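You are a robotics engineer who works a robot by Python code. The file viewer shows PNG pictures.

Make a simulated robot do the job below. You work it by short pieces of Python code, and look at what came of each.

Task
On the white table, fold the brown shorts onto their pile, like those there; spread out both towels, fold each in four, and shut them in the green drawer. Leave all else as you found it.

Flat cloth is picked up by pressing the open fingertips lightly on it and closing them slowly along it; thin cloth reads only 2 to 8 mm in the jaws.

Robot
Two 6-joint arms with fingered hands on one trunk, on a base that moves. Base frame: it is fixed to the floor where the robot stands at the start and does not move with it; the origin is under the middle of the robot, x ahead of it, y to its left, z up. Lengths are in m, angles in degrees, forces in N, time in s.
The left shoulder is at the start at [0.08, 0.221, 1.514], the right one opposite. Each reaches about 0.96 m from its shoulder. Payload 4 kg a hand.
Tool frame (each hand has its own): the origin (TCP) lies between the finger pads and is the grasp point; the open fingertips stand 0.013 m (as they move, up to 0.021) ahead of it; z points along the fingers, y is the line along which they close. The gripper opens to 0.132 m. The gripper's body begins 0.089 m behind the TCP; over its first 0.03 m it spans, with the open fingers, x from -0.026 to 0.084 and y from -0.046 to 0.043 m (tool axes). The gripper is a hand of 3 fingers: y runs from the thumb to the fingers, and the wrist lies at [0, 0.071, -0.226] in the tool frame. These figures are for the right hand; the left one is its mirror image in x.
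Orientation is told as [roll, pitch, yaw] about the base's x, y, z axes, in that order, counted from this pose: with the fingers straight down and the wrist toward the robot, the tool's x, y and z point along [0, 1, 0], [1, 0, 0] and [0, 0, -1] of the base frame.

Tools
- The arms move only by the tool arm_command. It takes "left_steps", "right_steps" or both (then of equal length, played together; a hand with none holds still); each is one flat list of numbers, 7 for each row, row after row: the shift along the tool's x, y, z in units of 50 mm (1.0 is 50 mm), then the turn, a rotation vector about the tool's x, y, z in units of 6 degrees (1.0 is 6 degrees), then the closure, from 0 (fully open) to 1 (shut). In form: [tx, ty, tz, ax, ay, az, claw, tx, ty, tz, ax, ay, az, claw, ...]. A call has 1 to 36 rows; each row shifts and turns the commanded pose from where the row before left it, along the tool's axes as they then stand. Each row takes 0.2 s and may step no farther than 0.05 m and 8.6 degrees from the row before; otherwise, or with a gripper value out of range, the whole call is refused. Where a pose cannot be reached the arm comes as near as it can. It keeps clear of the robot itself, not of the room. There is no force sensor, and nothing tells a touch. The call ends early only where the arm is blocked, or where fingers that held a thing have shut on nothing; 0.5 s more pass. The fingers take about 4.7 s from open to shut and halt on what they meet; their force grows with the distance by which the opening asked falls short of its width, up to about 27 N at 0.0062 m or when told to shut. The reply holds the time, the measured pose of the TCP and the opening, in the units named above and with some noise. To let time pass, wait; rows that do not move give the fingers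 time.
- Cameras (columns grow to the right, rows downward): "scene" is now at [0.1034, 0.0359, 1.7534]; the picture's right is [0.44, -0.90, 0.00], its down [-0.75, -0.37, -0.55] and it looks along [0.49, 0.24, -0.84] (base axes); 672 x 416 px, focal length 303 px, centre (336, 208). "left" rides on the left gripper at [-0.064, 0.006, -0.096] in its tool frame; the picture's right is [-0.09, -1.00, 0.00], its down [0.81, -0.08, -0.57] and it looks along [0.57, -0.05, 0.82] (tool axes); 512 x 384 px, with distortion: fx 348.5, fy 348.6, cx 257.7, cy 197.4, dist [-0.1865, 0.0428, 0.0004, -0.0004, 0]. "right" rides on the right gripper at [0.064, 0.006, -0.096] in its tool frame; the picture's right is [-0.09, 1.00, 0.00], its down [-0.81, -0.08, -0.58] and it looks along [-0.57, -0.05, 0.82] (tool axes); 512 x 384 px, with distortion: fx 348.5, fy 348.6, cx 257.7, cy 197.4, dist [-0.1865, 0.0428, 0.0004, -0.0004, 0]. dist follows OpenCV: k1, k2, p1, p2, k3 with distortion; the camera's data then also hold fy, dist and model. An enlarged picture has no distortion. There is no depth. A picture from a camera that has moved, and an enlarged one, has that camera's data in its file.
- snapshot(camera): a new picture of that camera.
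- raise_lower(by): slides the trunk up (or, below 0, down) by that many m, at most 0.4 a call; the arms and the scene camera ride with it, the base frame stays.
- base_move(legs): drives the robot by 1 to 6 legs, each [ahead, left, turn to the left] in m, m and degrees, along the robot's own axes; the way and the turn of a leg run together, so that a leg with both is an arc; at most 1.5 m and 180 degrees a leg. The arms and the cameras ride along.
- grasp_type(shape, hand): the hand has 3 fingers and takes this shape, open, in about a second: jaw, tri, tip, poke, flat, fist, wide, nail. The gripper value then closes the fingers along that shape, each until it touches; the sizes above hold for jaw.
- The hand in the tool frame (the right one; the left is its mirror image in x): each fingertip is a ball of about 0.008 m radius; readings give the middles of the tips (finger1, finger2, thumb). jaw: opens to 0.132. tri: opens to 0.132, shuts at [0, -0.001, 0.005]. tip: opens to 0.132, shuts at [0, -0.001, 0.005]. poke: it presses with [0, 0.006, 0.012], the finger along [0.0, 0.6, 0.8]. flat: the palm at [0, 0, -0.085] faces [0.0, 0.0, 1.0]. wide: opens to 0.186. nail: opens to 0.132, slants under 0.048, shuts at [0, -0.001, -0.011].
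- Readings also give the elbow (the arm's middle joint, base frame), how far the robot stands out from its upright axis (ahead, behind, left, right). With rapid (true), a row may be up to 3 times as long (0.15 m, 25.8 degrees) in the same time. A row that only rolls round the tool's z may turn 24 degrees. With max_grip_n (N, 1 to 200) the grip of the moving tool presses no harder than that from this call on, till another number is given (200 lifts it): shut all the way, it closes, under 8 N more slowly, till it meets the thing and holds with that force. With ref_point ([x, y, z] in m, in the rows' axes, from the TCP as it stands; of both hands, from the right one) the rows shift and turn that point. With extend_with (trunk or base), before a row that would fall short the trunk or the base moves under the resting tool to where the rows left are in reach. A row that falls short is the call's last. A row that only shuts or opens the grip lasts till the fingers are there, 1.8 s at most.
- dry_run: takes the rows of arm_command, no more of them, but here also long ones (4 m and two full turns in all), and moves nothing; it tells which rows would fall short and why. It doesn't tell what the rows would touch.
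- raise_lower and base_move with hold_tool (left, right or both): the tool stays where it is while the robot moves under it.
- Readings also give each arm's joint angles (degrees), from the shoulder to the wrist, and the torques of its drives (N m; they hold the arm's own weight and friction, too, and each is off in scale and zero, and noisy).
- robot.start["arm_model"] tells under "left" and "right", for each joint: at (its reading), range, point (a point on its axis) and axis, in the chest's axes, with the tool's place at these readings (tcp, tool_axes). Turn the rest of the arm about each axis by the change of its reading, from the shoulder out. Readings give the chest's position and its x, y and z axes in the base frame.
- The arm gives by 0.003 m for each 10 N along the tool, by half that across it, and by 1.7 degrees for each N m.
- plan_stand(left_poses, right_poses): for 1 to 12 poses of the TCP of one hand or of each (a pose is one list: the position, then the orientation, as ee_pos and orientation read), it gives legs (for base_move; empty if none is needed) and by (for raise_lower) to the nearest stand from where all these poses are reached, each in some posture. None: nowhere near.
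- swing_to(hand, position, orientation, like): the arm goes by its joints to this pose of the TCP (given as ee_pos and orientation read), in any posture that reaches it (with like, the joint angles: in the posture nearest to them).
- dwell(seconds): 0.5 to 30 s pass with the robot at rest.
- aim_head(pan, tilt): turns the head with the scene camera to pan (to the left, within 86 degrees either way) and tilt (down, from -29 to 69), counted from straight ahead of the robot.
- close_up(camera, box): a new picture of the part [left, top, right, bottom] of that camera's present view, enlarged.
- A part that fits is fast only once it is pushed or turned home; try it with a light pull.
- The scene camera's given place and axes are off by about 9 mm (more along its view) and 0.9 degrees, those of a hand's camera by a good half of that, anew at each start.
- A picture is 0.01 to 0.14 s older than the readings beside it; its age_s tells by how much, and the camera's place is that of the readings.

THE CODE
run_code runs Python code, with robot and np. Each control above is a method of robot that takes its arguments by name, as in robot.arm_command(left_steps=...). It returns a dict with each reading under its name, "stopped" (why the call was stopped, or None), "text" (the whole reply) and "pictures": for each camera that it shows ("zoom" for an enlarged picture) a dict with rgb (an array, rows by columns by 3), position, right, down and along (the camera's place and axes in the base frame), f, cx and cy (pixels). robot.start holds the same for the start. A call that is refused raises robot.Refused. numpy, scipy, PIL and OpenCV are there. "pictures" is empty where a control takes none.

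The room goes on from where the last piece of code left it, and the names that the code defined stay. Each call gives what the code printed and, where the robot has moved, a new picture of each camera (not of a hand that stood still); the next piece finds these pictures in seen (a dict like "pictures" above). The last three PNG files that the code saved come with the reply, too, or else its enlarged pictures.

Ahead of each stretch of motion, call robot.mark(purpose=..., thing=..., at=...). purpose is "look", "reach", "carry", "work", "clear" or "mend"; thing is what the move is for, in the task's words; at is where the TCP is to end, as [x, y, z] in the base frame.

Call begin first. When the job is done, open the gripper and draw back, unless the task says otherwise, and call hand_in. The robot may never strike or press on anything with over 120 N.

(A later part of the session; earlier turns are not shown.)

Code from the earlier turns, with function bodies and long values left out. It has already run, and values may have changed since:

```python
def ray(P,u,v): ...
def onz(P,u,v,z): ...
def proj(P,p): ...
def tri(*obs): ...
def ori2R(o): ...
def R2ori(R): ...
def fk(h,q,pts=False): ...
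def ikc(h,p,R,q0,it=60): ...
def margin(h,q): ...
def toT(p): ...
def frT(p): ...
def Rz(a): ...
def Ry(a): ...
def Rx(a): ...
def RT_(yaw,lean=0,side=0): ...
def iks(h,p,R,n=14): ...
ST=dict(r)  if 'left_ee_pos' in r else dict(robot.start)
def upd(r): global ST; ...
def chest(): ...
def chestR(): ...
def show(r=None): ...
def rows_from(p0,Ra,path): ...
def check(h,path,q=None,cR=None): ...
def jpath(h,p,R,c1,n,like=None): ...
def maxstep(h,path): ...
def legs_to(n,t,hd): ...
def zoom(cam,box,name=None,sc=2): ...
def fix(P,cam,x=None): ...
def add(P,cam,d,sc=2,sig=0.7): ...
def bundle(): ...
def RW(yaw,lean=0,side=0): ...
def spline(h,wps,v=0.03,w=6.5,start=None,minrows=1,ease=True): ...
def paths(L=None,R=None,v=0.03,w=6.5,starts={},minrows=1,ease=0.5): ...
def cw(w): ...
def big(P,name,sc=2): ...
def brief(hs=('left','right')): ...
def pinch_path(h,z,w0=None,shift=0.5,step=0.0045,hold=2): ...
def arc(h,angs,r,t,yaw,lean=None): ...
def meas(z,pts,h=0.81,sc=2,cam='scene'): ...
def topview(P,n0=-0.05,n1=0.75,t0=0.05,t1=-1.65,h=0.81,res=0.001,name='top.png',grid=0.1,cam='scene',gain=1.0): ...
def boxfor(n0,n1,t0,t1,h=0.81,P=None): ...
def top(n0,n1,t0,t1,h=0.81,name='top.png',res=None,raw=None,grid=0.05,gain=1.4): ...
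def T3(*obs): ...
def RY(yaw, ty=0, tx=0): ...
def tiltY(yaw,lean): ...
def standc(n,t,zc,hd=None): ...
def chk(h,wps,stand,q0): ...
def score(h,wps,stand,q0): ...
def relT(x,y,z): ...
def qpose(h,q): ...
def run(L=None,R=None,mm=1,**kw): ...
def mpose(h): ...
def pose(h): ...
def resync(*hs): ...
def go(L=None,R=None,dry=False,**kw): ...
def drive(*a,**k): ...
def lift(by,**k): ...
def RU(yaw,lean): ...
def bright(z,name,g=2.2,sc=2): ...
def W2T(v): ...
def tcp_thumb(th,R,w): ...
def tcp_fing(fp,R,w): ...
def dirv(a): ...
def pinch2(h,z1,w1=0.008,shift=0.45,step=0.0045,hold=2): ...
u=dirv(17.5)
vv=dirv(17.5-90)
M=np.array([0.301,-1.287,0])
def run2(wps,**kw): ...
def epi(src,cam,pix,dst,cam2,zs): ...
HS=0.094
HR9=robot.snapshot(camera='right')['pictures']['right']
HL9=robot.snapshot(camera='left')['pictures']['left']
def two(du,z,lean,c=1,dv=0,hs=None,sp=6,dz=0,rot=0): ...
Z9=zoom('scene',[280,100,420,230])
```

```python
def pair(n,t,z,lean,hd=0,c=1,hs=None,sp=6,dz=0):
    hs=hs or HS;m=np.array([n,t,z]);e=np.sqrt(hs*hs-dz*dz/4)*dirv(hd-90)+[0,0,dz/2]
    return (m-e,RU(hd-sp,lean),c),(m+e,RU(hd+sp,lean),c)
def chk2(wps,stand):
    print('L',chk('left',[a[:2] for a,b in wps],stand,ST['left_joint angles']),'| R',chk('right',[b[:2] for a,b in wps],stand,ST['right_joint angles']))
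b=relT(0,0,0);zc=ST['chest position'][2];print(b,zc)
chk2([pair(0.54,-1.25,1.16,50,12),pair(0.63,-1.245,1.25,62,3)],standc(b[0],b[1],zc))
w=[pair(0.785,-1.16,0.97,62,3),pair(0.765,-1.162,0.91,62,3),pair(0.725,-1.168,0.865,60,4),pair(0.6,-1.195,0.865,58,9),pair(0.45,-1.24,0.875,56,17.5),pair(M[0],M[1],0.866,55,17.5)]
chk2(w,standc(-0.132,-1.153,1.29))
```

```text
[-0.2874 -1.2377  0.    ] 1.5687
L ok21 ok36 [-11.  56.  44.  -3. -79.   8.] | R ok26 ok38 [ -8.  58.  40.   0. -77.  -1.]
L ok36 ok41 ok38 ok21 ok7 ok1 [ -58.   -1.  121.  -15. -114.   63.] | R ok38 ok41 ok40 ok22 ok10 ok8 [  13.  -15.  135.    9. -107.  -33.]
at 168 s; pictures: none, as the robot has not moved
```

```python
robot.mark(purpose='mend',thing='brown shorts',at=frT([0.785,-1.255,0.97]).tolist())
run2([pair(0.52,-1.252,1.15,50,13),pair(0.63,-1.245,1.25,62,3)],v=0.03)
drive(-0.132,-1.153);brief()
n_now=toT(mpose('left')[0])[0]
if n_now>0.765: lift(-0.28);show()
```

```text
left 12 {'err': 0.0, 'margin': 18.8, 'maxstep': 5.3, 'elbow_z': 1.278, 'q': [-10.0, 56.0, 0.0, 45.0, -3.0, -79.0, 7.0]}
right 12 {'err': 0.0001, 'margin': 24.3, 'maxstep': 4.0, 'elbow_z': 1.315, 'q': [-8.0, 58.0, 0.0, 40.0, 0.0, -77.0, -1.0]}
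l [ 0.6238 -1.1497  1.2488] [0.2, -61.7, -13.2] w 0.0126 tq 30.91 7.12 0.63 tipz [0.0046, 0.0051, 0.0005] tipy [0.0139, 0.0116, -0.0076]
r [ 0.6367 -1.3382  1.2511] [-0.2, -61.8, -0.9] w 0.0142 tq 27.99 7.97 0.75 tipz [0.0039, 0.0044, 0.0007] tipy [0.0116, 0.0117, -0.0078]
l [ 0.7768 -1.0613  1.25  ] [0.3, -62.0, -13.1] w 0.0124 tq 30.64 7.32 0.55 tipz [0.0046, 0.0051, 0.0005] tipy [0.0139, 0.0116, -0.0076]
r [ 0.7901 -1.2501  1.2524] [-0.3, -61.9, -0.8] w 0.0142 tq 27.78 8.38 0.81 tipz [0.0039, 0.0044, 0.0007] tipy [0.0116, 0.0117, -0.0078]
t 177.8 stopped None base [0.4331, -0.4153, -10.1] baseT [-0.1351 -1.1548] chest z 1.2884
  left T [ 0.7773 -1.0617  0.9694] ori [0.3, -62.0, -13.0] w 0.0124 q [-10.7, 55.1, 0.0, 47.2, -3.3, -80.3, 8.1]
     tips [[-0.0114, 0.0139, 0.0046], [0.0126, 0.0116, 0.0051], [0.0001, -0.0076, 0.0005]] tq [2.08, 30.58, 0.15, 7.02, -0.64, 0.67, 0.36]
  right T [ 0.7904 -1.2495  0.9724] ori [-0.3, -61.8, -0.8] w 0.0142 q [-8.1, 58.1, 0.0, 41.9, 0.2, -77.9, -1.2]
     tips [[0.0121, 0.0116, 0.0039], [-0.012, 0.0117, 0.0044], [-0.0004, -0.0078, 0.0007]] tq [2.27, 27.96, 0.34, 8.07, -0.43, 0.83, 0.35]
at 178 s; pictures: scene, right, left
```

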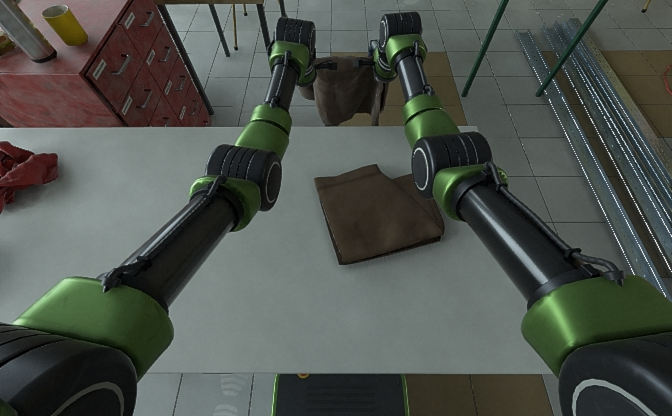

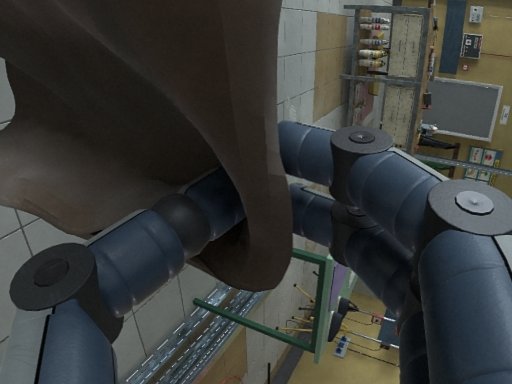

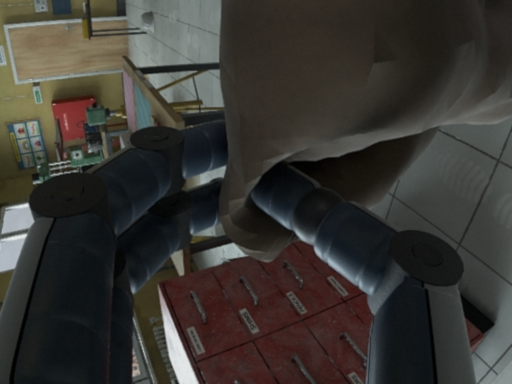

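```python
robot.mark(purpose='mend',thing='brown shorts',at=frT([0.44,-1.33,0.872]).tolist())
run2([pair(0.77,-1.157,0.89,62,2),pair(0.745,-1.158,0.838,62,1),pair(0.69,-1.165,0.838,62,2),pair(0.615,-1.19,0.866,60,6),pair(0.50,-1.225,0.872,60,13),pair(0.42,-1.25,0.872,60,17.5)],v=0.018)
z=top(0.15,0.75,-0.95,-1.55,h=0.83,raw='a.png')
```

```text
left 36 {'err': 0.0002, 'margin': 9.6, 'maxstep': 7.5, 'elbow_z': 0.918, 'q': [-42.0, 4.0, 0.0, 114.0, -17.0, -105.0, 47.0]}
right 36 {'err': 0.0002, 'margin': 13.9, 'maxstep': 7.5, 'elbow_z': 0.913, 'q': [5.0, -0.0, 0.0, 119.0, 9.0, -101.0, -25.0]}
l [ 0.3908 -1.1592  0.8724] [0.4, -60.1, 0.2] w 0.0122 tq 10.04 6.71 -0.48 tipz [0.0046, 0.0051, 0.0005] tipy [0.0139, 0.0116, -0.0076]
r [ 0.4467 -1.3399  0.8717] [0.4, -60.1, 12.7] w 0.0142 tq 9.87 7.8 0.6 tipz [0.0039, 0.0044, 0.0007] tipy [0.0116, 0.0117, -0.0078]
at 186 s; pictures: scene, right, left, a.png, top.png
```

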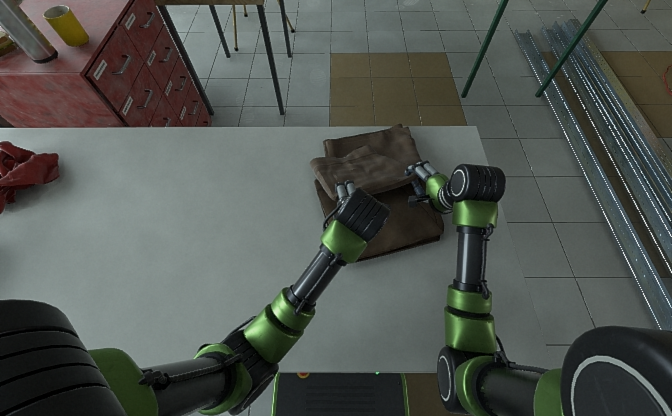

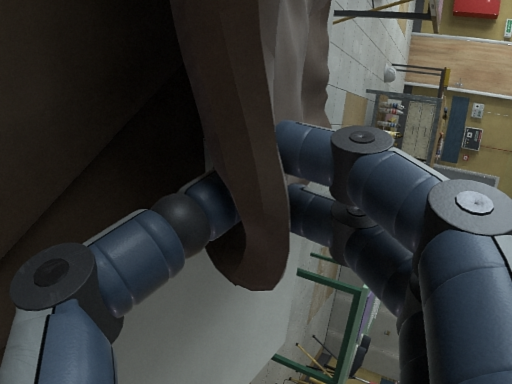

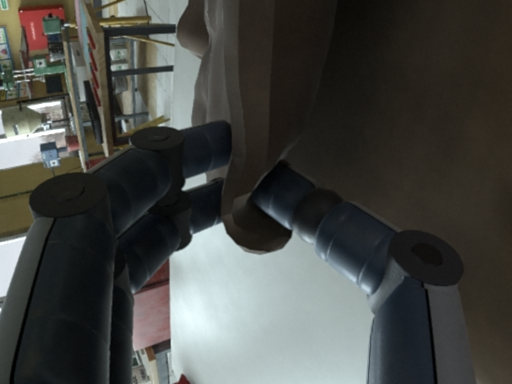

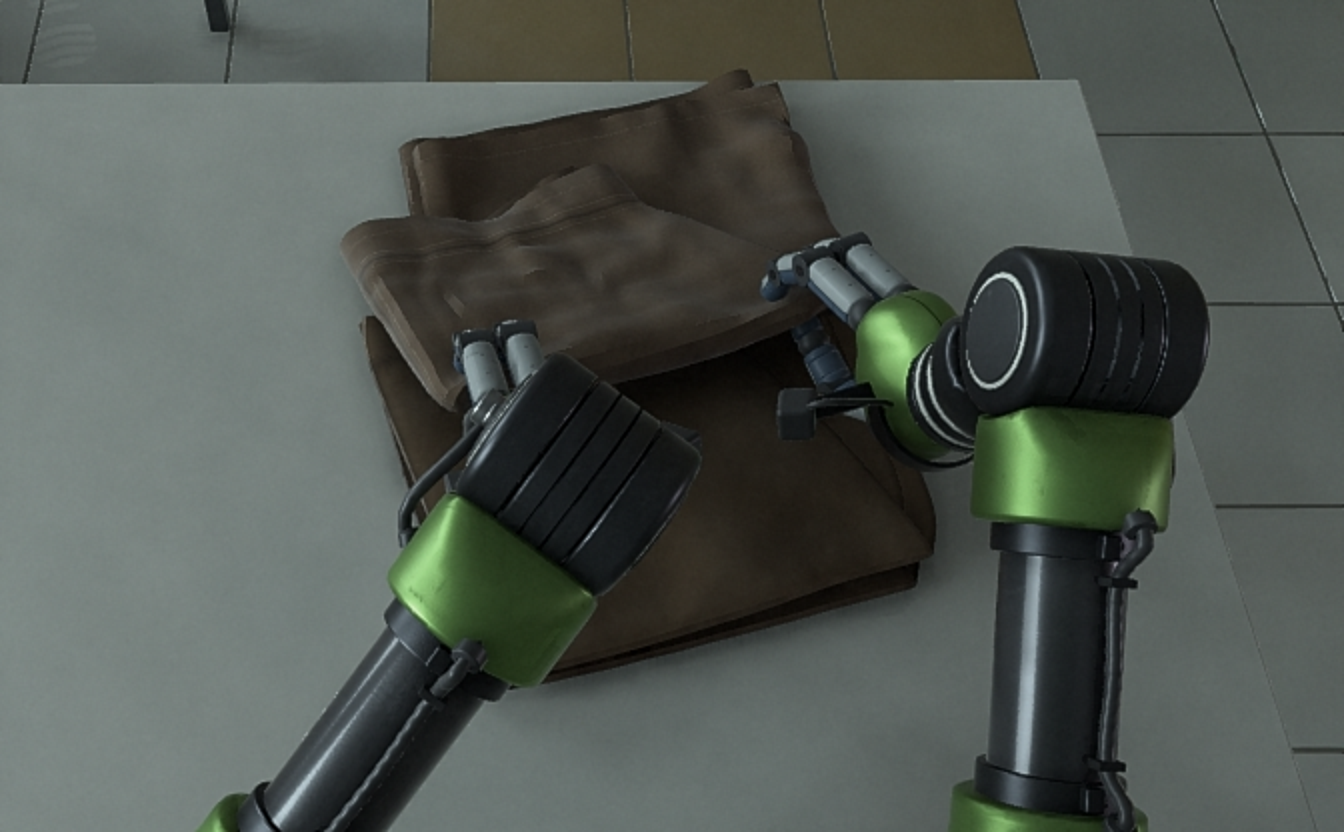

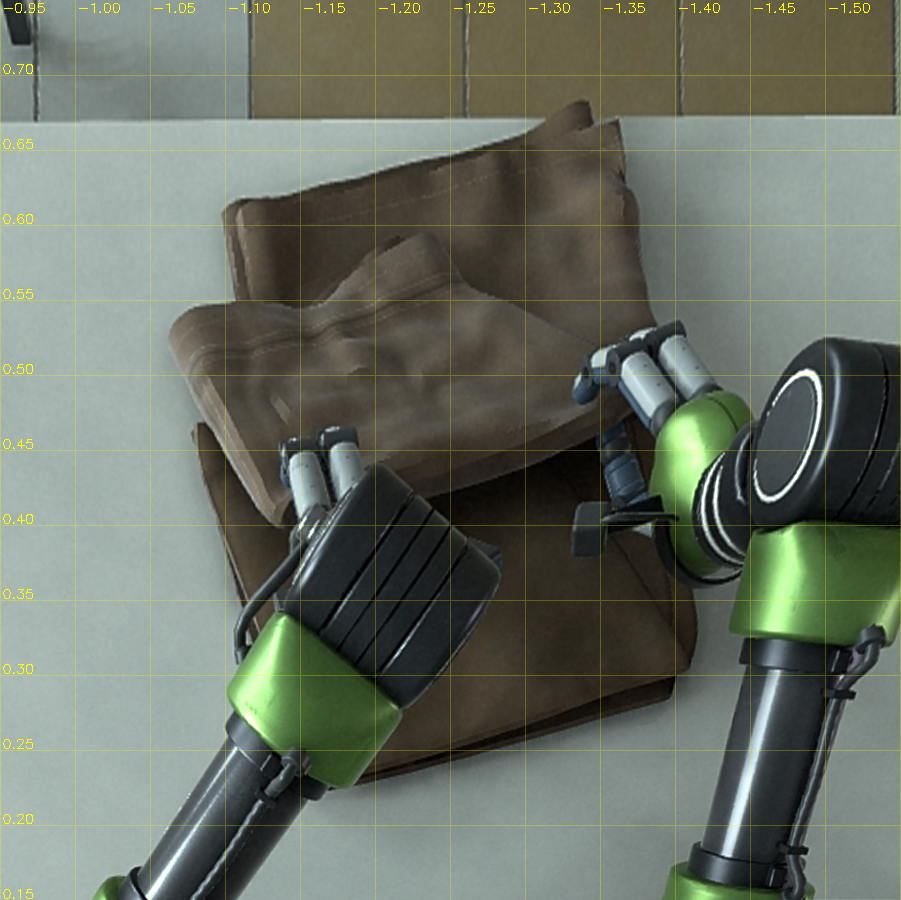

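```python
robot.mark(purpose='mend',thing='brown shorts',at=frT([0.276,-1.368,0.86]).tolist())
drive(-0.285,-1.18);brief()
run2([pair(0.247,-1.279,0.862,58,19,hs=0.093)],v=0.012)
z=top(0.1,0.65,-1.0,-1.5,h=0.84,raw='a.png')
```

```text
l [ 0.2393 -1.1862  0.8723] [0.5, -60.0, 0.0] w 0.0122 tq 10.41 6.82 -0.43 tipz [0.0046, 0.0051, 0.0005] tipy [0.0139, 0.0116, -0.0076]
r [ 0.2949 -1.367   0.8707] [0.4, -60.0, 12.5] w 0.0142 tq 9.8 7.94 0.77 tipz [0.0039, 0.0044, 0.0007] tipy [0.0116, 0.0117, -0.0078]
left 3 {'err': 0.0002, 'margin': 7.9, 'maxstep': 2.0, 'elbow_z': 0.917, 'q': [-44.0, 3.0, 0.0, 114.0, -16.0, -107.0, 51.0]}
right 3 {'err': 0.0001, 'margin': 12.4, 'maxstep': 0.9, 'elbow_z': 0.912, 'q': [5.0, -2.0, 0.0, 120.0, 9.0, -103.0, -27.0]}
l [ 0.217  -1.1903  0.8626] [-0.1, -58.1, 2.5] w 0.0122 tq 10.57 6.43 0.02 tipz [0.0046, 0.0047, 0.0005] tipy [0.0139, 0.0105, -0.0076]
r [ 0.2772 -1.3669  0.8626] [0.1, -58.2, 14.2] w 0.0142 tq 8.29 7.56 0.38 tipz [0.0039, 0.0044, 0.0007] tipy [0.0116, 0.0117, -0.0078]
at 189 s; pictures: scene, right, left, a.png, top.png
```

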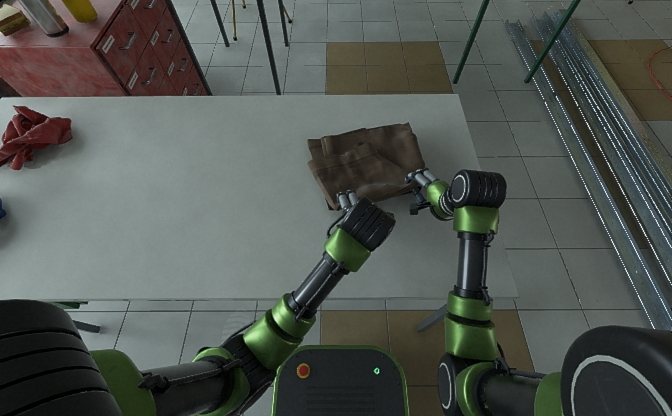

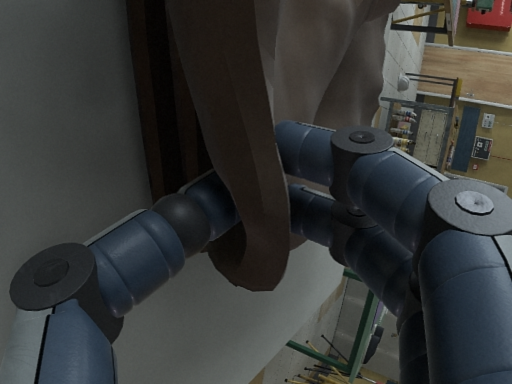

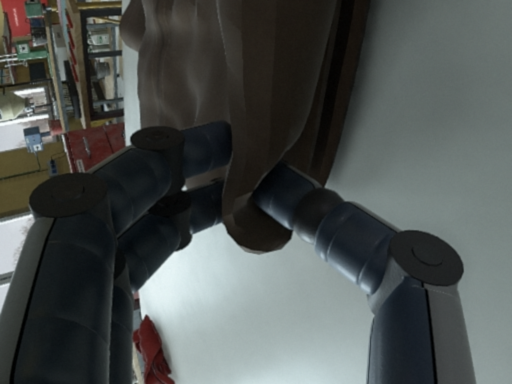

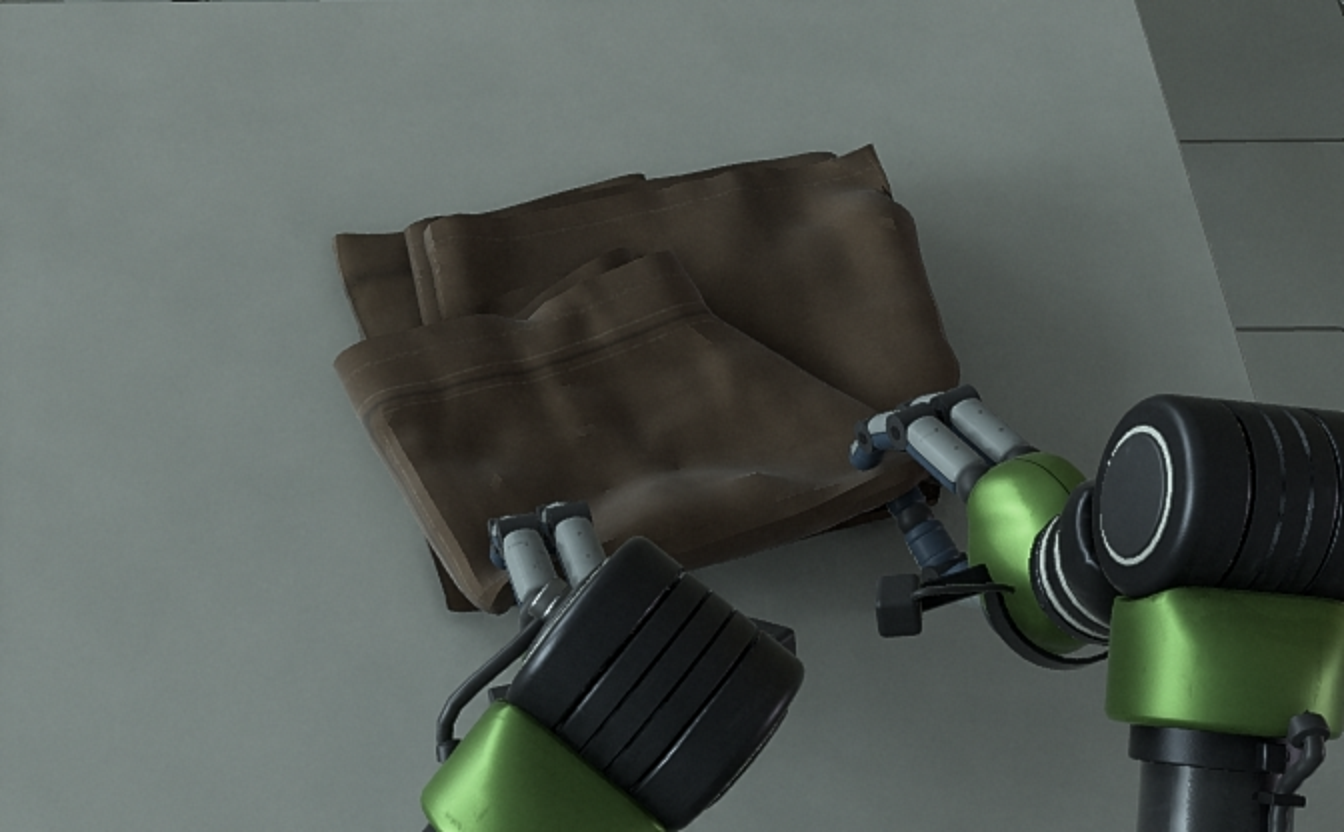

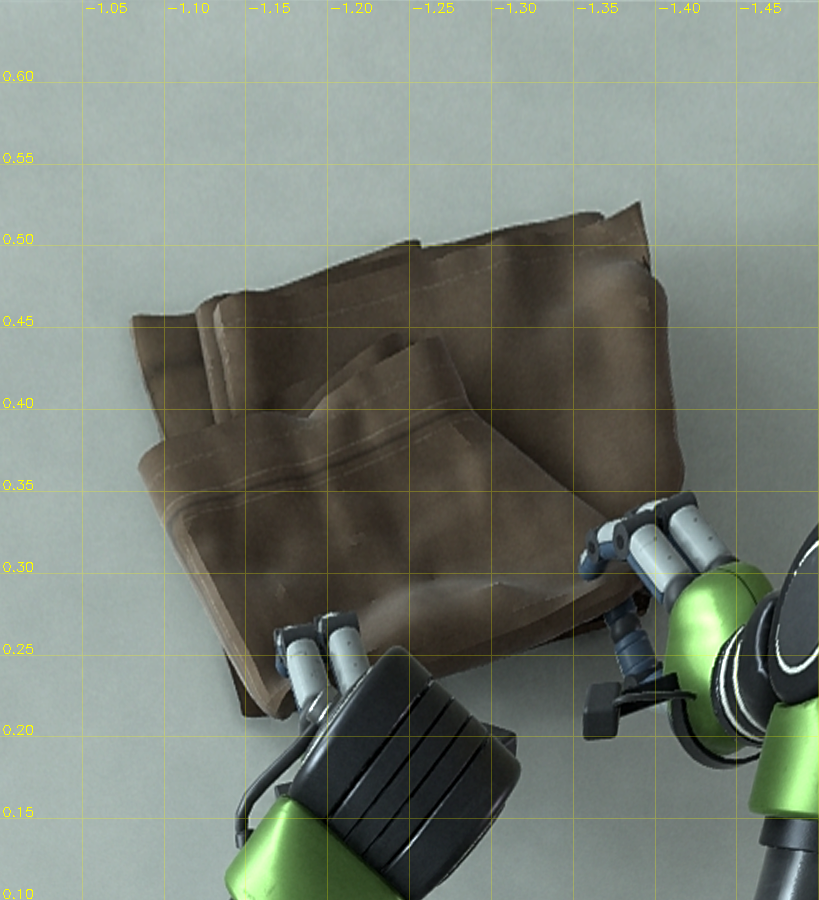

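```python
robot.mark(purpose='clear',thing='brown shorts',at=frT([0.22,-1.40,0.90]).tolist())
m=np.array([0.247,-1.279]);U=u[:2]
run2([pair(*(m-0.008*U),0.858,58,19,c=1,hs=0.093)],v=0.012)
run2([pair(*(m-0.009*U),0.859,58,19,c=cw(.036),hs=0.093),pair(*(m-0.055*U),0.856,58,19,c=cw(.042),hs=0.096),pair(*(m-0.065*U),0.885,62,17,c=cw(.046),hs=0.14,sp=10)],v=0.018,ease=0.2)
z=top(0.1,0.65,-1.0,-1.5,h=0.85,raw='a.png')
```

```text
left 1 {'err': 0.0001, 'margin': 8.3, 'maxstep': 1.0, 'elbow_z': 0.916, 'q': [-45.0, 3.0, 0.0, 114.0, -16.0, -107.0, 52.0]}
right 1 {'err': 0.0001, 'margin': 13.0, 'maxstep': 0.9, 'elbow_z': 0.912, 'q': [6.0, -3.0, 0.0, 121.0, 9.0, -102.0, -27.0]}
l [ 0.209  -1.1932  0.8581] [-0.1, -58.0, 2.5] w 0.0122 tq 10.7 6.39 0.04 tipz [0.0046, 0.0047, 0.0005] tipy [0.0139, 0.0105, -0.0076]
r [ 0.2696 -1.3695  0.8584] [0.1, -58.2, 14.3] w 0.0142 tq 7.92 7.58 0.48 tipz [0.0039, 0.0044, 0.0007] tipy [0.0116, 0.0117, -0.0078]
left 13 {'err': 0.0002, 'margin': 6.7, 'maxstep': 3.9, 'elbow_z': 0.912, 'q': [-51.0, -9.0, 0.0, 130.0, -19.0, -107.0, 50.0]}
right 13 {'err': 0.0002, 'margin': 10.2, 'maxstep': 3.3, 'elbow_z': 0.911, 'q': [20.0, -7.0, 0.0, 128.0, 17.0, -105.0, -41.0]}
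l [ 0.1439 -1.1647  0.8856] [0.1, -62.1, -3.9] w 0.044 tq 6.86 6.61 0.2 tipz [0.0042, 0.0042, 0.0053] tipy [0.032, 0.0318, -0.0311]
r [ 0.2258 -1.4324  0.8855] [-0.4, -62.1, 16.8] w 0.0432 tq 6.95 6.87 0.47 tipz [0.0051, 0.0063, 0.0054] tipy [0.0316, 0.0312, -0.031]
at 194 s; pictures: scene, right, left, a.png, top.png
```

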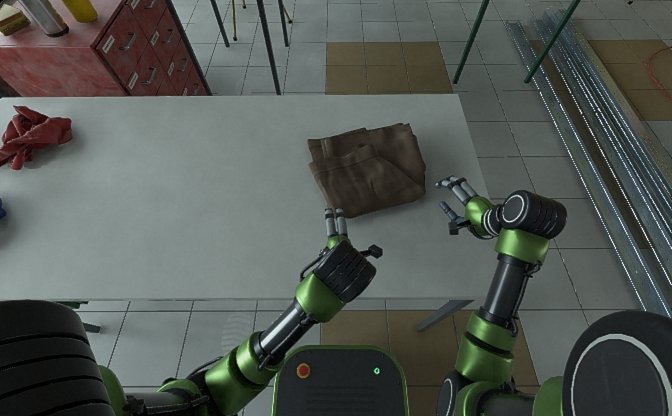

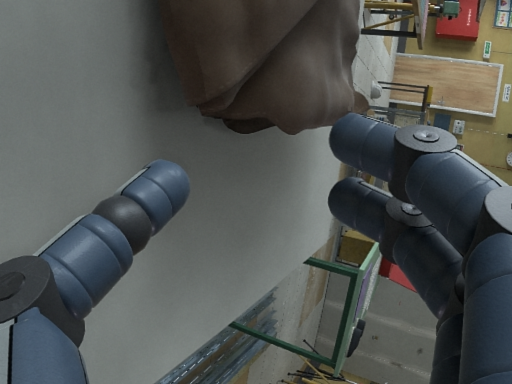

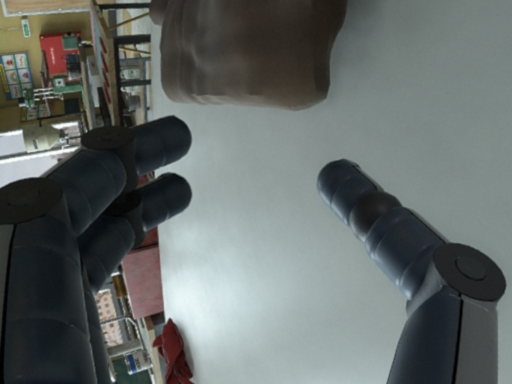

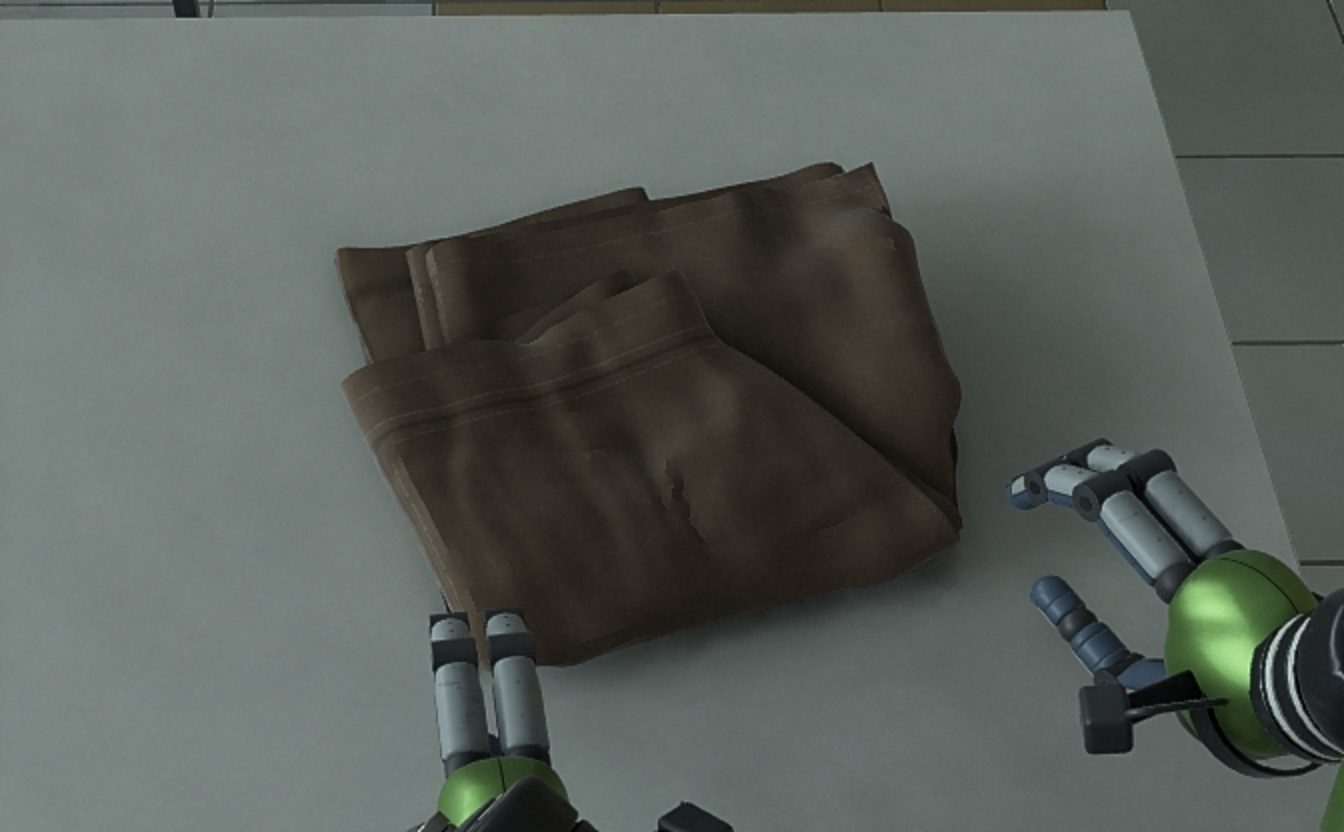

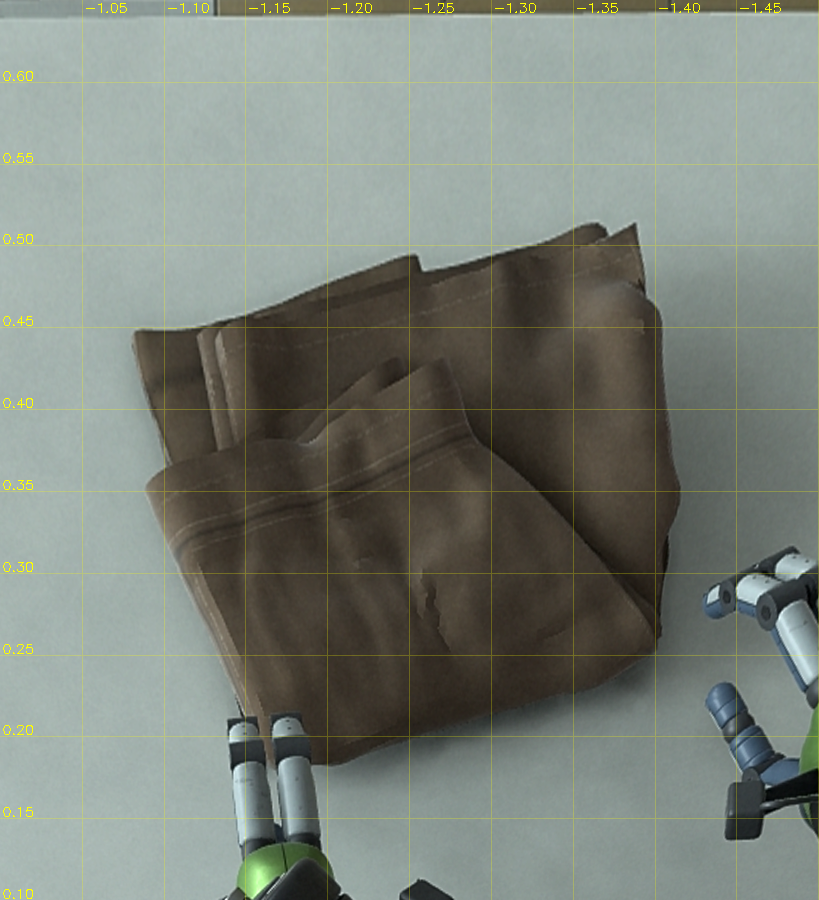

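```python
pl=jpath('left',frT([0.365,-1.19,0.925]),RW(-160),cw(.046),32,like=[-25,30,0,80,-30,-90,-130])
pr=jpath('right',frT([0.40,-1.365,0.90]),RU(25,45),cw(.012),32)
for a,b in zip(pl[::3],pr[::3]): print(toT(a[0]),R2ori(a[1]).round(),toT(b[0]))
go(pl,pr,dry=True)
```

```text
Traceback (most recent call last):
  File "code66", line 3, in <module>
    pr=jpath('right',frT([0.40,-1.365,0.90]),RU(25,45),cw(.012),32)
  File "code8", line 34, in jpath
    q1,e=ikc(h,A.T@(p-c),A.T@R,q0 if like is None else like,200);assert e<2e-3,(e,q1)
                                                                        ^^^^^^
AssertionError: (np.float64(0.010214730309829861), array([   1.0354,   25.3242,    0.    ,   95.6773,    2.3465, -115.    ,  -24.9682]))
at 194 s; pictures: none, as the robot has not moved
```

```python
pr=jpath('right',frT([0.40,-1.365,0.90]),RU(25,56),cw(.012),32)
for a,b in zip(pl[::3],pr[::3]): print(toT(a[0]),R2ori(a[1]).round(),toT(b[0]))
go(pl,pr,dry=True)
```

```text
[ 0.1501 -1.1716  0.8855] [  2. -62.  -8.] [ 0.229  -1.4322  0.8845]
[ 0.1724 -1.198   0.8874] [ 12. -62. -27.] [ 0.2409 -1.4308  0.8829]
[ 0.1977 -1.2296  0.8892] [ 24. -60. -51.] [ 0.2565 -1.4284  0.8814]
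[ 0.2227 -1.2611  0.89  ] [ 34. -54. -74.] [ 0.2748 -1.4246  0.8804]
[ 0.2455 -1.2862  0.8895] [ 39. -45. -94.] [ 0.2949 -1.4191  0.8804]
[ 0.2661 -1.2992  0.8881] [  38.  -34. -110.] [ 0.3157 -1.412   0.8816]
[ 0.2854 -1.2973  0.8877] [  34.  -24. -125.] [ 0.3362 -1.4034  0.884 ]
[ 0.3049 -1.2809  0.8905] [  27.  -14. -138.] [ 0.3554 -1.3938  0.8873]
[ 0.3247 -1.2545  0.8978] [  18.   -7. -150.] [ 0.3725 -1.3839  0.8913]
[ 0.344  -1.2244  0.909 ] [  10.   -3. -160.] [ 0.3866 -1.3747  0.8954]
[ 0.3605 -1.1973  0.9213] [   2.   -0. -168.] [ 0.3973 -1.367   0.899 ]
left 32 {'err': np.float64(0.0002), 'margin': np.float64(8.0), 'maxstep': np.float64(7.5), 'elbow_z': np.float64(0.912), 'q': [-27.0, 36.0, 0.0, 85.0, -28.0, -91.0, -141.0]} [0.014 6.643]
right 32 {'err': np.float64(0.0001), 'margin': np.float64(9.3), 'maxstep': np.float64(1.1), 'elbow_z': np.float64(0.911), 'q': [3.0, 19.0, 0.0, 101.0, 8.0, -106.0, -25.0]} [0.007 0.251]
every row is in reach
left fingertips at the last pose, as now bent (base frame): [[0.886, -0.534, 0.921], [0.89, -0.557, 0.921], [0.951, -0.535, 0.921]]
right fingertips at the last pose, as now bent (base frame): [[0.938, -0.702, 0.923], [0.945, -0.725, 0.923], [0.908, -0.722, 0.872]]
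at 194 s; pictures: scene
```

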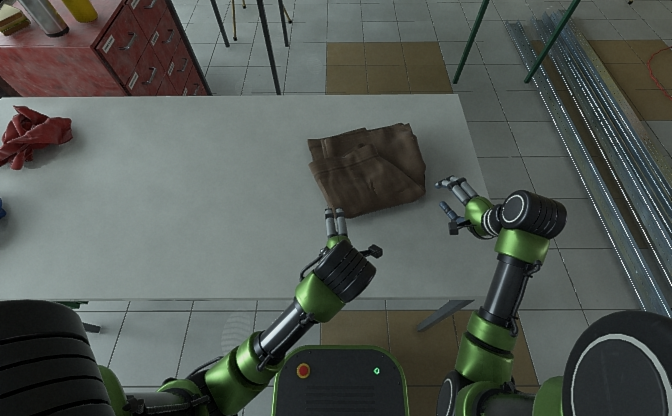

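```python
def straighten(h,path,bump=0.03):
    p0=pose(h)[0];p1=path[-1][0];n=len(path);out=[]
    for k,(p,R,c) in enumerate(path,1):
        s=k/n;s2=0.5*s+0.5*(3*s*s-2*s**3);out.append((p0+(p1-p0)*s2+[0,0,bump*np.sin(np.pi*min(1,s**0.7))],R,c))
    return out
pl2=straighten('left',pl,0.022);pr2=straighten('right',pr,0.015)
cl,cr=check('left',pl2),check('right',pr2);print(cl,cr,[round(a[0][2],3) for a in pl2[::3]])
if cl['err']<0.001 and cr['err']<0.001 and min(cl['margin'],cr['margin'])>1:
    robot.mark(purpose='mend',thing='brown shorts',at=frT([0.365,-1.19,0.925]).tolist())
    ZA=z;go(pl2,pr2);brief()
    HLA=robot.snapshot(camera='left')['pictures']['left'];HRA=robot.snapshot(camera='right')['pictures']['right'];bright(HLA,'a.png',g=1.7);bright(HRA,'b.png',g=1.9)
```

```text
{'err': np.float64(0.0002), 'margin': np.float64(7.0), 'maxstep': np.float64(8.1), 'elbow_z': np.float64(0.912), 'q': [-27.0, 36.0, 0.0, 85.0, -28.0, -91.0, -141.0]} {'err': np.float64(0.0001), 'margin': np.float64(5.8), 'maxstep': np.float64(1.2), 'elbow_z': np.float64(0.911), 'q': [3.0, 19.0, 0.0, 101.0, 8.0, -106.0, -25.0]} [np.float64(0.892), np.float64(0.903), np.float64(0.911), np.float64(0.918), np.float64(0.922), np.float64(0.926), np.float64(0.928), np.float64(0.929), np.float64(0.929), np.float64(0.928), np.float64(0.926)]
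l [ 0.3651 -1.1903  0.9254] [0.1, -0.1, -170.7] w 0.044 tq 22.54 6.44 0.26 tipz [0.0042, 0.0042, 0.0053] tipy [0.032, 0.0318, -0.0311]
r [ 0.4    -1.3652  0.9005] [0.3, -56.3, 14.2] w 0.011 tq 15.61 7.4 0.4 tipz [0.0059, 0.0043, 0.0043] tipy [0.0144, 0.0148, -0.0149]
at 201 s; pictures: scene, right, left, a.png, b.png
```

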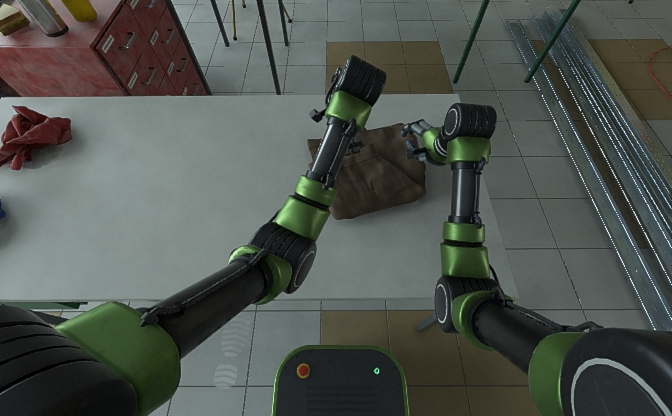

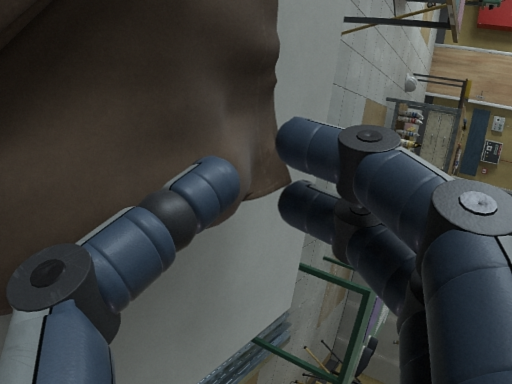

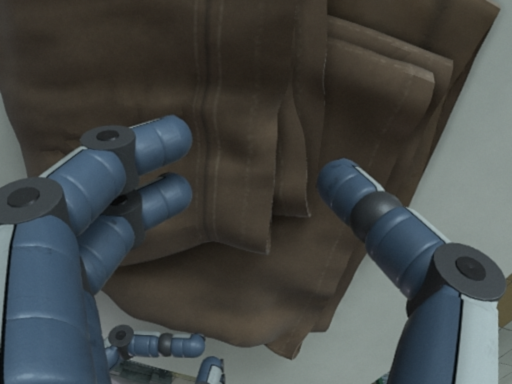

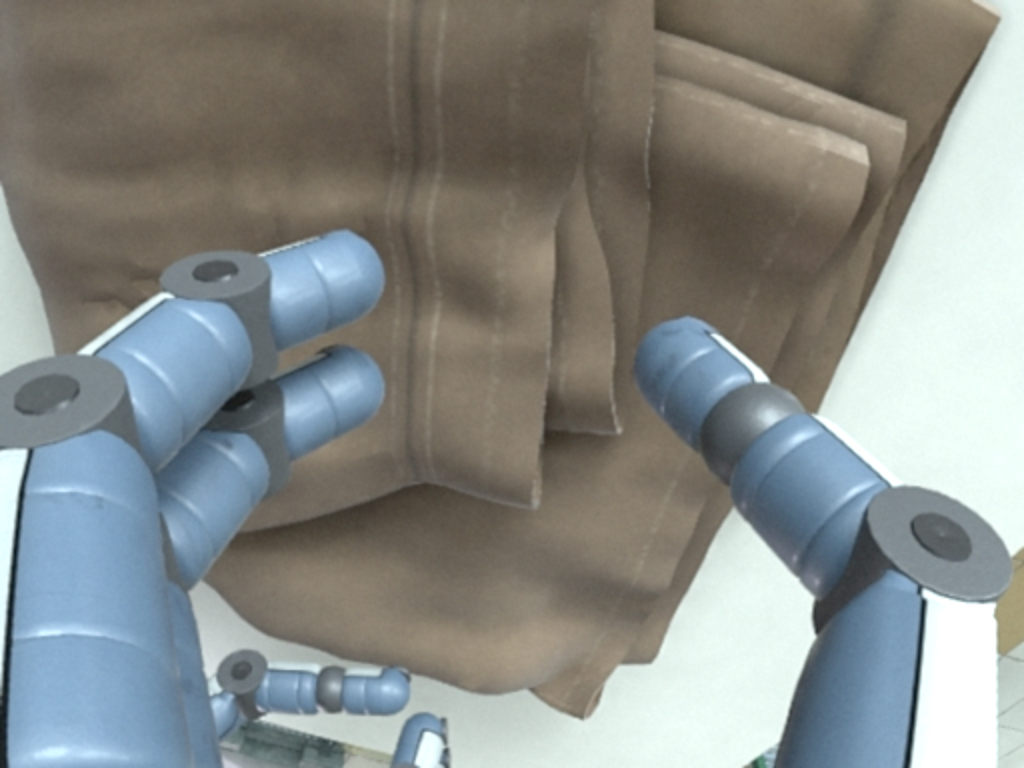

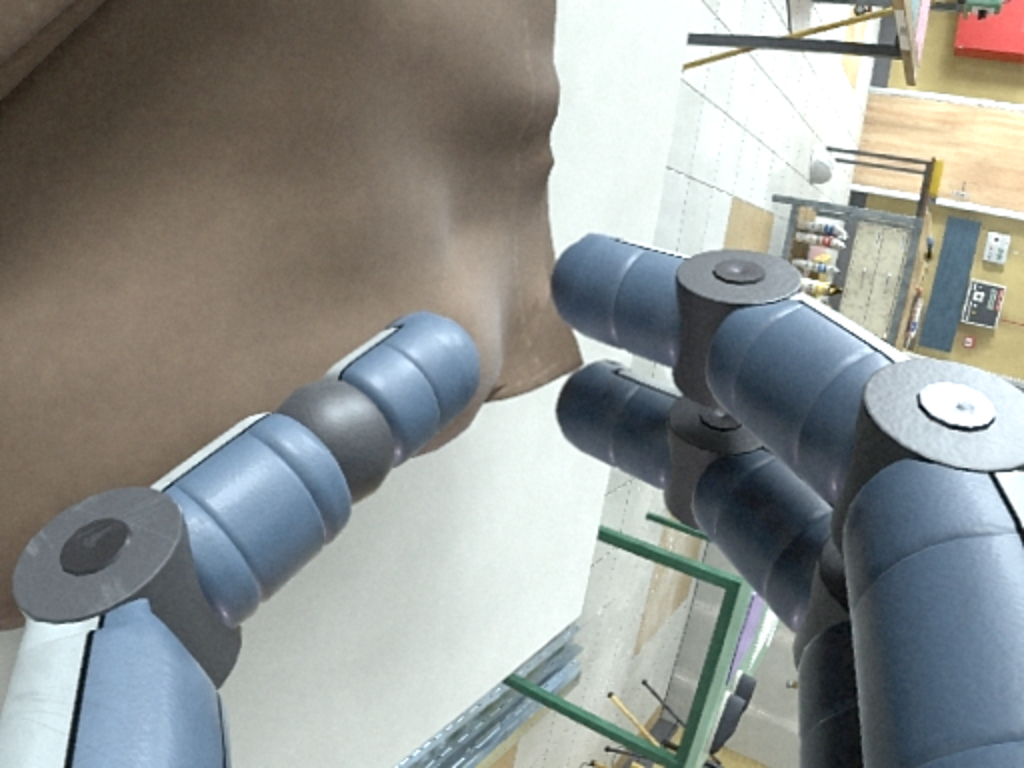

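```python
T3((HLA,'left',537,507),(ZA,'scene',682,272));T3((HLA,'left',621,433),(ZA,'scene',630,270))
T3((HLA,'left',868,150),(ZA,'scene',432,245));T3((HLA,'left',906,122),(ZA,'scene',408,250));T3((HLA,'left',999,16),(ZA,'scene',336,249))
T3((HLA,'left',585,718),(ZA,'scene',873,162))
meas(HLA,[(655,50),(648,180),(643,290)],h=0.845,cam='left');meas(HLA,[(585,100),(560,210),(552,300)],h=0.858,cam='left')
```

```text
[ 0.4121 -1.2704  0.8684] [0.0009 0.0009]
[ 0.4303 -1.2444  0.85  ] [0.0009 0.0009]
[ 0.4309 -1.1339  0.8698] [0.0021 0.0021]
[ 0.4473 -1.121   0.8491] [0.0004 0.0004]
[ 0.4653 -1.0794  0.8297] [0.0012 0.0012]
[ 0.4934 -1.3829  0.8676] [0.0016 0.0016]
(655, 50) [ 0.3795 -1.1382  0.845 ]
(648, 180) [ 0.395  -1.1684  0.845 ]
(643, 290) [ 0.4108 -1.1977  0.845 ]
(585, 100) [ 0.3675 -1.1552  0.858 ]
(560, 210) [ 0.3748 -1.1825  0.858 ]
(552, 300) [ 0.3847 -1.2064  0.858 ]
at 201 s; pictures: none, as the robot has not moved
```

```python
import datetime;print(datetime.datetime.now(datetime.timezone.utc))
for yaw,lean in[(-85,30),(-100,30),(-115,30),(-100,20)]:
    Rl=RU(yaw,lean);print(yaw,lean,chk('left',[([0.335,-1.09,0.89],Rl),([0.335,-1.11,0.85],Rl),([0.38,-1.12,0.89],Rl),([0.43,-1.12,0.87],Rl)],standc(*relT(0,0,0)[:2],1.2884),[-27,36,0,85,-20,-91,-90]))
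Rl=RU(-100,25)
robot.mark(purpose='mend',thing='brown shorts',at=frT([0.335,-1.09,0.885]).tolist())
run(L=[([0.35,-1.13,0.92],RU(-130,10),cw(.046)),([0.335,-1.088,0.885],Rl,cw(.046))],R=[([0.43,-1.357,0.878],RU(25,56),cw(.012)),([0.432,-1.357,0.853],RU(25,56),cw(.012))],v=0.018)
HLB=robot.snapshot(camera='left')['pictures']['left'];bright(HLB,'a.png',g=1.7)
```

```text
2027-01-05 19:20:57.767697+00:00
-85 30 XX0 XX0 XX0 ok9 [ -10.   47.   57.  -10. -106.  -78.]
-100 30 XX0 ok3 ok3 ok15 [ -10.   50.   51.  -10. -100.  -92.]
-115 30 ok2 ok7 ok8 ok20 [ -10.   53.   44.  -10.  -95. -106.]
-100 20 XX0 ok2 ok3 ok13 [ -13.   50.   51.  -20. -102.  -91.]
left 13 {'err': 0.0128, 'margin': 0.0, 'maxstep': 4.3, 'elbow_z': 0.993, 'q': [-10.0, 32.0, 0.0, 86.0, -17.0, -115.0, -98.0]}
right 13 {'err': 0.0001, 'margin': 9.7, 'maxstep': 1.8, 'elbow_z': 0.947, 'q': [2.0, 21.0, 0.0, 90.0, 7.0, -96.0, -25.0]}
Traceback (most recent call last):
  File "code70", line 7, in <module>
    run(L=[([0.35,-1.13,0.92],RU(-130,10),cw(.046)),([0.335,-1.088,0.885],Rl,cw(.046))],R=[([0.43,-1.357,0.878],RU(25,56),cw(.012)),([0.432,-1.357,0.853],RU(25,56),cw(.012))],v=0.018)
    ~~~^^^^^^^^^^^^^^^^^^^^^^^^^^^^^^^^^^^^^^^^^^^^^^^^^^^^^^^^^^^^^^^^^^^^^^^^^^^^^^^^^^^^^^^^^^^^^^^^^^^^^^^^^^^^^^^^^^^^^^^^^^^^^^^^^^^^^^^^^^^^^^^^^^^^^^^^^^^^^^^^^^^^^^^^^^^^^^^^
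  File "code33", line 12, in run
    if not ok: raise RuntimeError('path not feasible; nothing moved')
               ^^^^^^^^^^^^^^^^^^^^^^^^^^^^^^^^^^^^^^^^^^^^^^^^^^^^^^
RuntimeError: path not feasible; nothing moved
at 201 s; pictures: none, as the robot has not moved
```

```python
Rl=RU(-122,25)
run(L=[([0.355,-1.13,0.918],RU(-140,10),cw(.046)),([0.345,-1.088,0.887],Rl,cw(.046))],R=[([0.43,-1.357,0.878],RU(25,56),cw(.012)),([0.432,-1.357,0.853],RU(25,56),cw(.012))],v=0.018)
HLB=robot.snapshot(camera='left')['pictures']['left'];bright(HLB,'a.png',g=1.7)
```

```text
left 9 {'err': 0.0002, 'margin': 5.5, 'maxstep': 3.2, 'elbow_z': 1.007, 'q': [-10.0, 36.0, 0.0, 80.0, -15.0, -110.0, -118.0]}
right 9 {'err': 0.0002, 'margin': 10.0, 'maxstep': 2.3, 'elbow_z': 0.947, 'q': [2.0, 21.0, 0.0, 90.0, 7.0, -96.0, -25.0]}
l [ 0.345  -1.0865  0.8872] [0.3, -24.9, -132.7] w 0.044 tq 23.27 6.46 -0.02 tipz [0.0042, 0.0042, 0.0053] tipy [0.032, 0.0318, -0.0311]
r [ 0.4319 -1.3569  0.8537] [-0.1, -55.9, 14.5] w 0.011 tq 15.91 6.21 0.23 tipz [0.0059, 0.0043, 0.0042] tipy [0.0144, 0.0148, -0.0137]
at 204 s; pictures: scene, right, left, a.png
```

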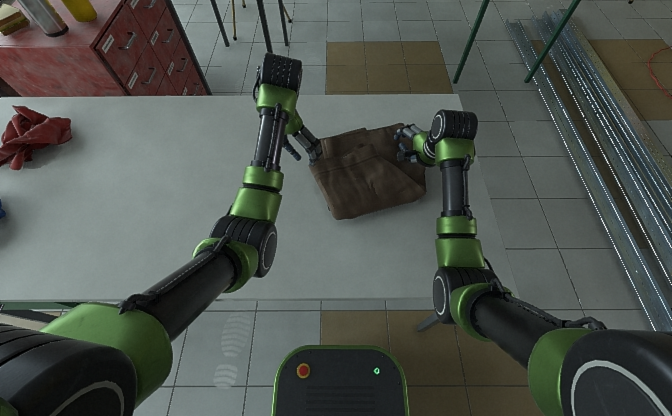

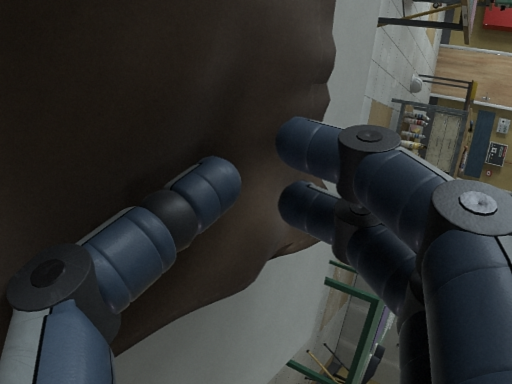

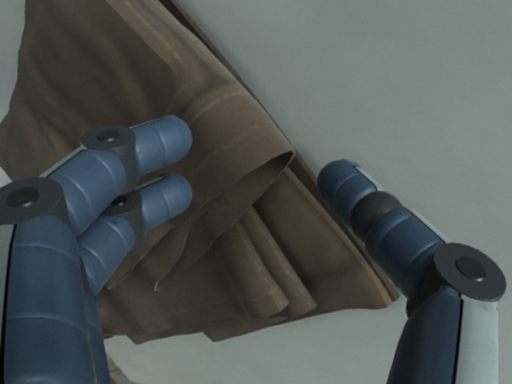

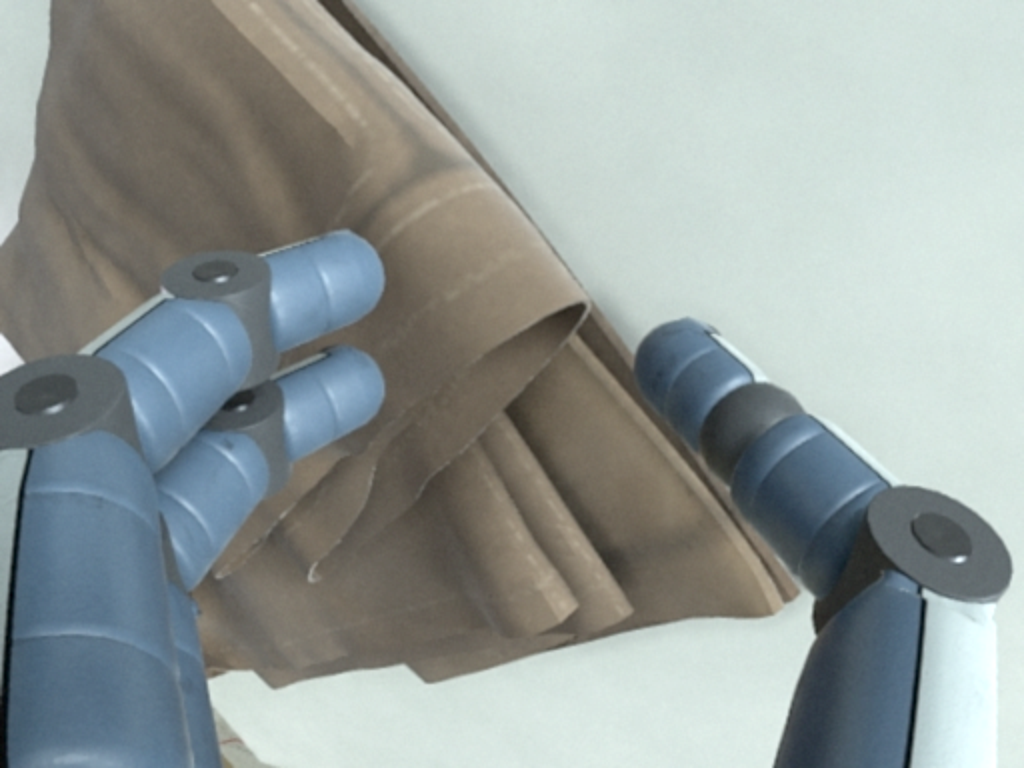

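```python
c=T3((HLB,'left',588,305),(ZA,'scene',342,383));T3((HLB,'left',500,183),(ZA,'scene',374,443))
meas(HLB,[(570,337),(650,430)],h=0.83,cam='left')
```

```text
[ 0.3521 -1.0883  0.8487] [0.0014 0.0014]
[ 0.3216 -1.105   0.8358] [0.0023 0.0023]
(570, 337) [ 0.3637 -1.1053  0.83  ]
(650, 430) [ 0.3947 -1.0936  0.83  ]
at 204 s; pictures: none, as the robot has not moved
```

```python
yh=dirv(-122)
g0=tcp_thumb(np.array([0.352,-1.08,0.83])-0.012*yh,Rl,0.046);g1=tcp_thumb([0.351,-1.081,0.829],Rl,0.046);print(g0,g1)
robot.mark(purpose='mend',thing='brown shorts',at=frT(g1).tolist())
run(L=[(g0+[0,0,0.015],Rl,cw(.046)),(g0,Rl,cw(.046)),(g1,Rl,cw(.046))],v=0.012)
go(pinch2('left',0.847,w1=0.008,shift=0.5));brief(['left'])
G5=toT(pose('left')[0])
run(L=[(G5+[0.004,0,0.03],Rl,1)],v=0.012)
bright(robot.snapshot(camera='left')['pictures']['left'],'a.png',g=1.7)
```

```text
[ 0.3441 -1.0926  0.8469] [ 0.3368 -1.1038  0.8459]
left 6 {'err': 0.0002, 'margin': 6.4, 'maxstep': 1.7, 'elbow_z': 0.995, 'q': [-12.0, 33.0, 0.0, 78.0, -14.0, -105.0, -115.0]}
l [ 0.337  -1.1041  0.8458] [-0.2, -25.2, -132.5] w 0.044 tq 23.46 6.35 -0.16 tipz [0.0042, 0.0042, 0.0053] tipy [0.032, 0.0318, -0.0311]
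l [ 0.3279 -1.119   0.8474] [-0.2, -25.2, -132.5] w 0.0076 tq 22.6 6.09 -0.04 tipz [0.0025, 0.0036, 0.0012] tipy [0.0076, 0.0067, -0.0059]
left 4 {'err': 0.0001, 'margin': 5.3, 'maxstep': 1.1, 'elbow_z': 0.993, 'q': [-13.0, 34.0, 0.0, 81.0, -15.0, -110.0, -114.0]}
l [ 0.3318 -1.1195  0.8773] [-0.2, -25.2, -132.5] w 0.0076 tq 23.27 5.41 -0.12 tipz [0.0025, 0.0036, 0.0012] tipy [0.0076, 0.0067, -0.0059]
at 210 s; pictures: scene, left, a.png
```

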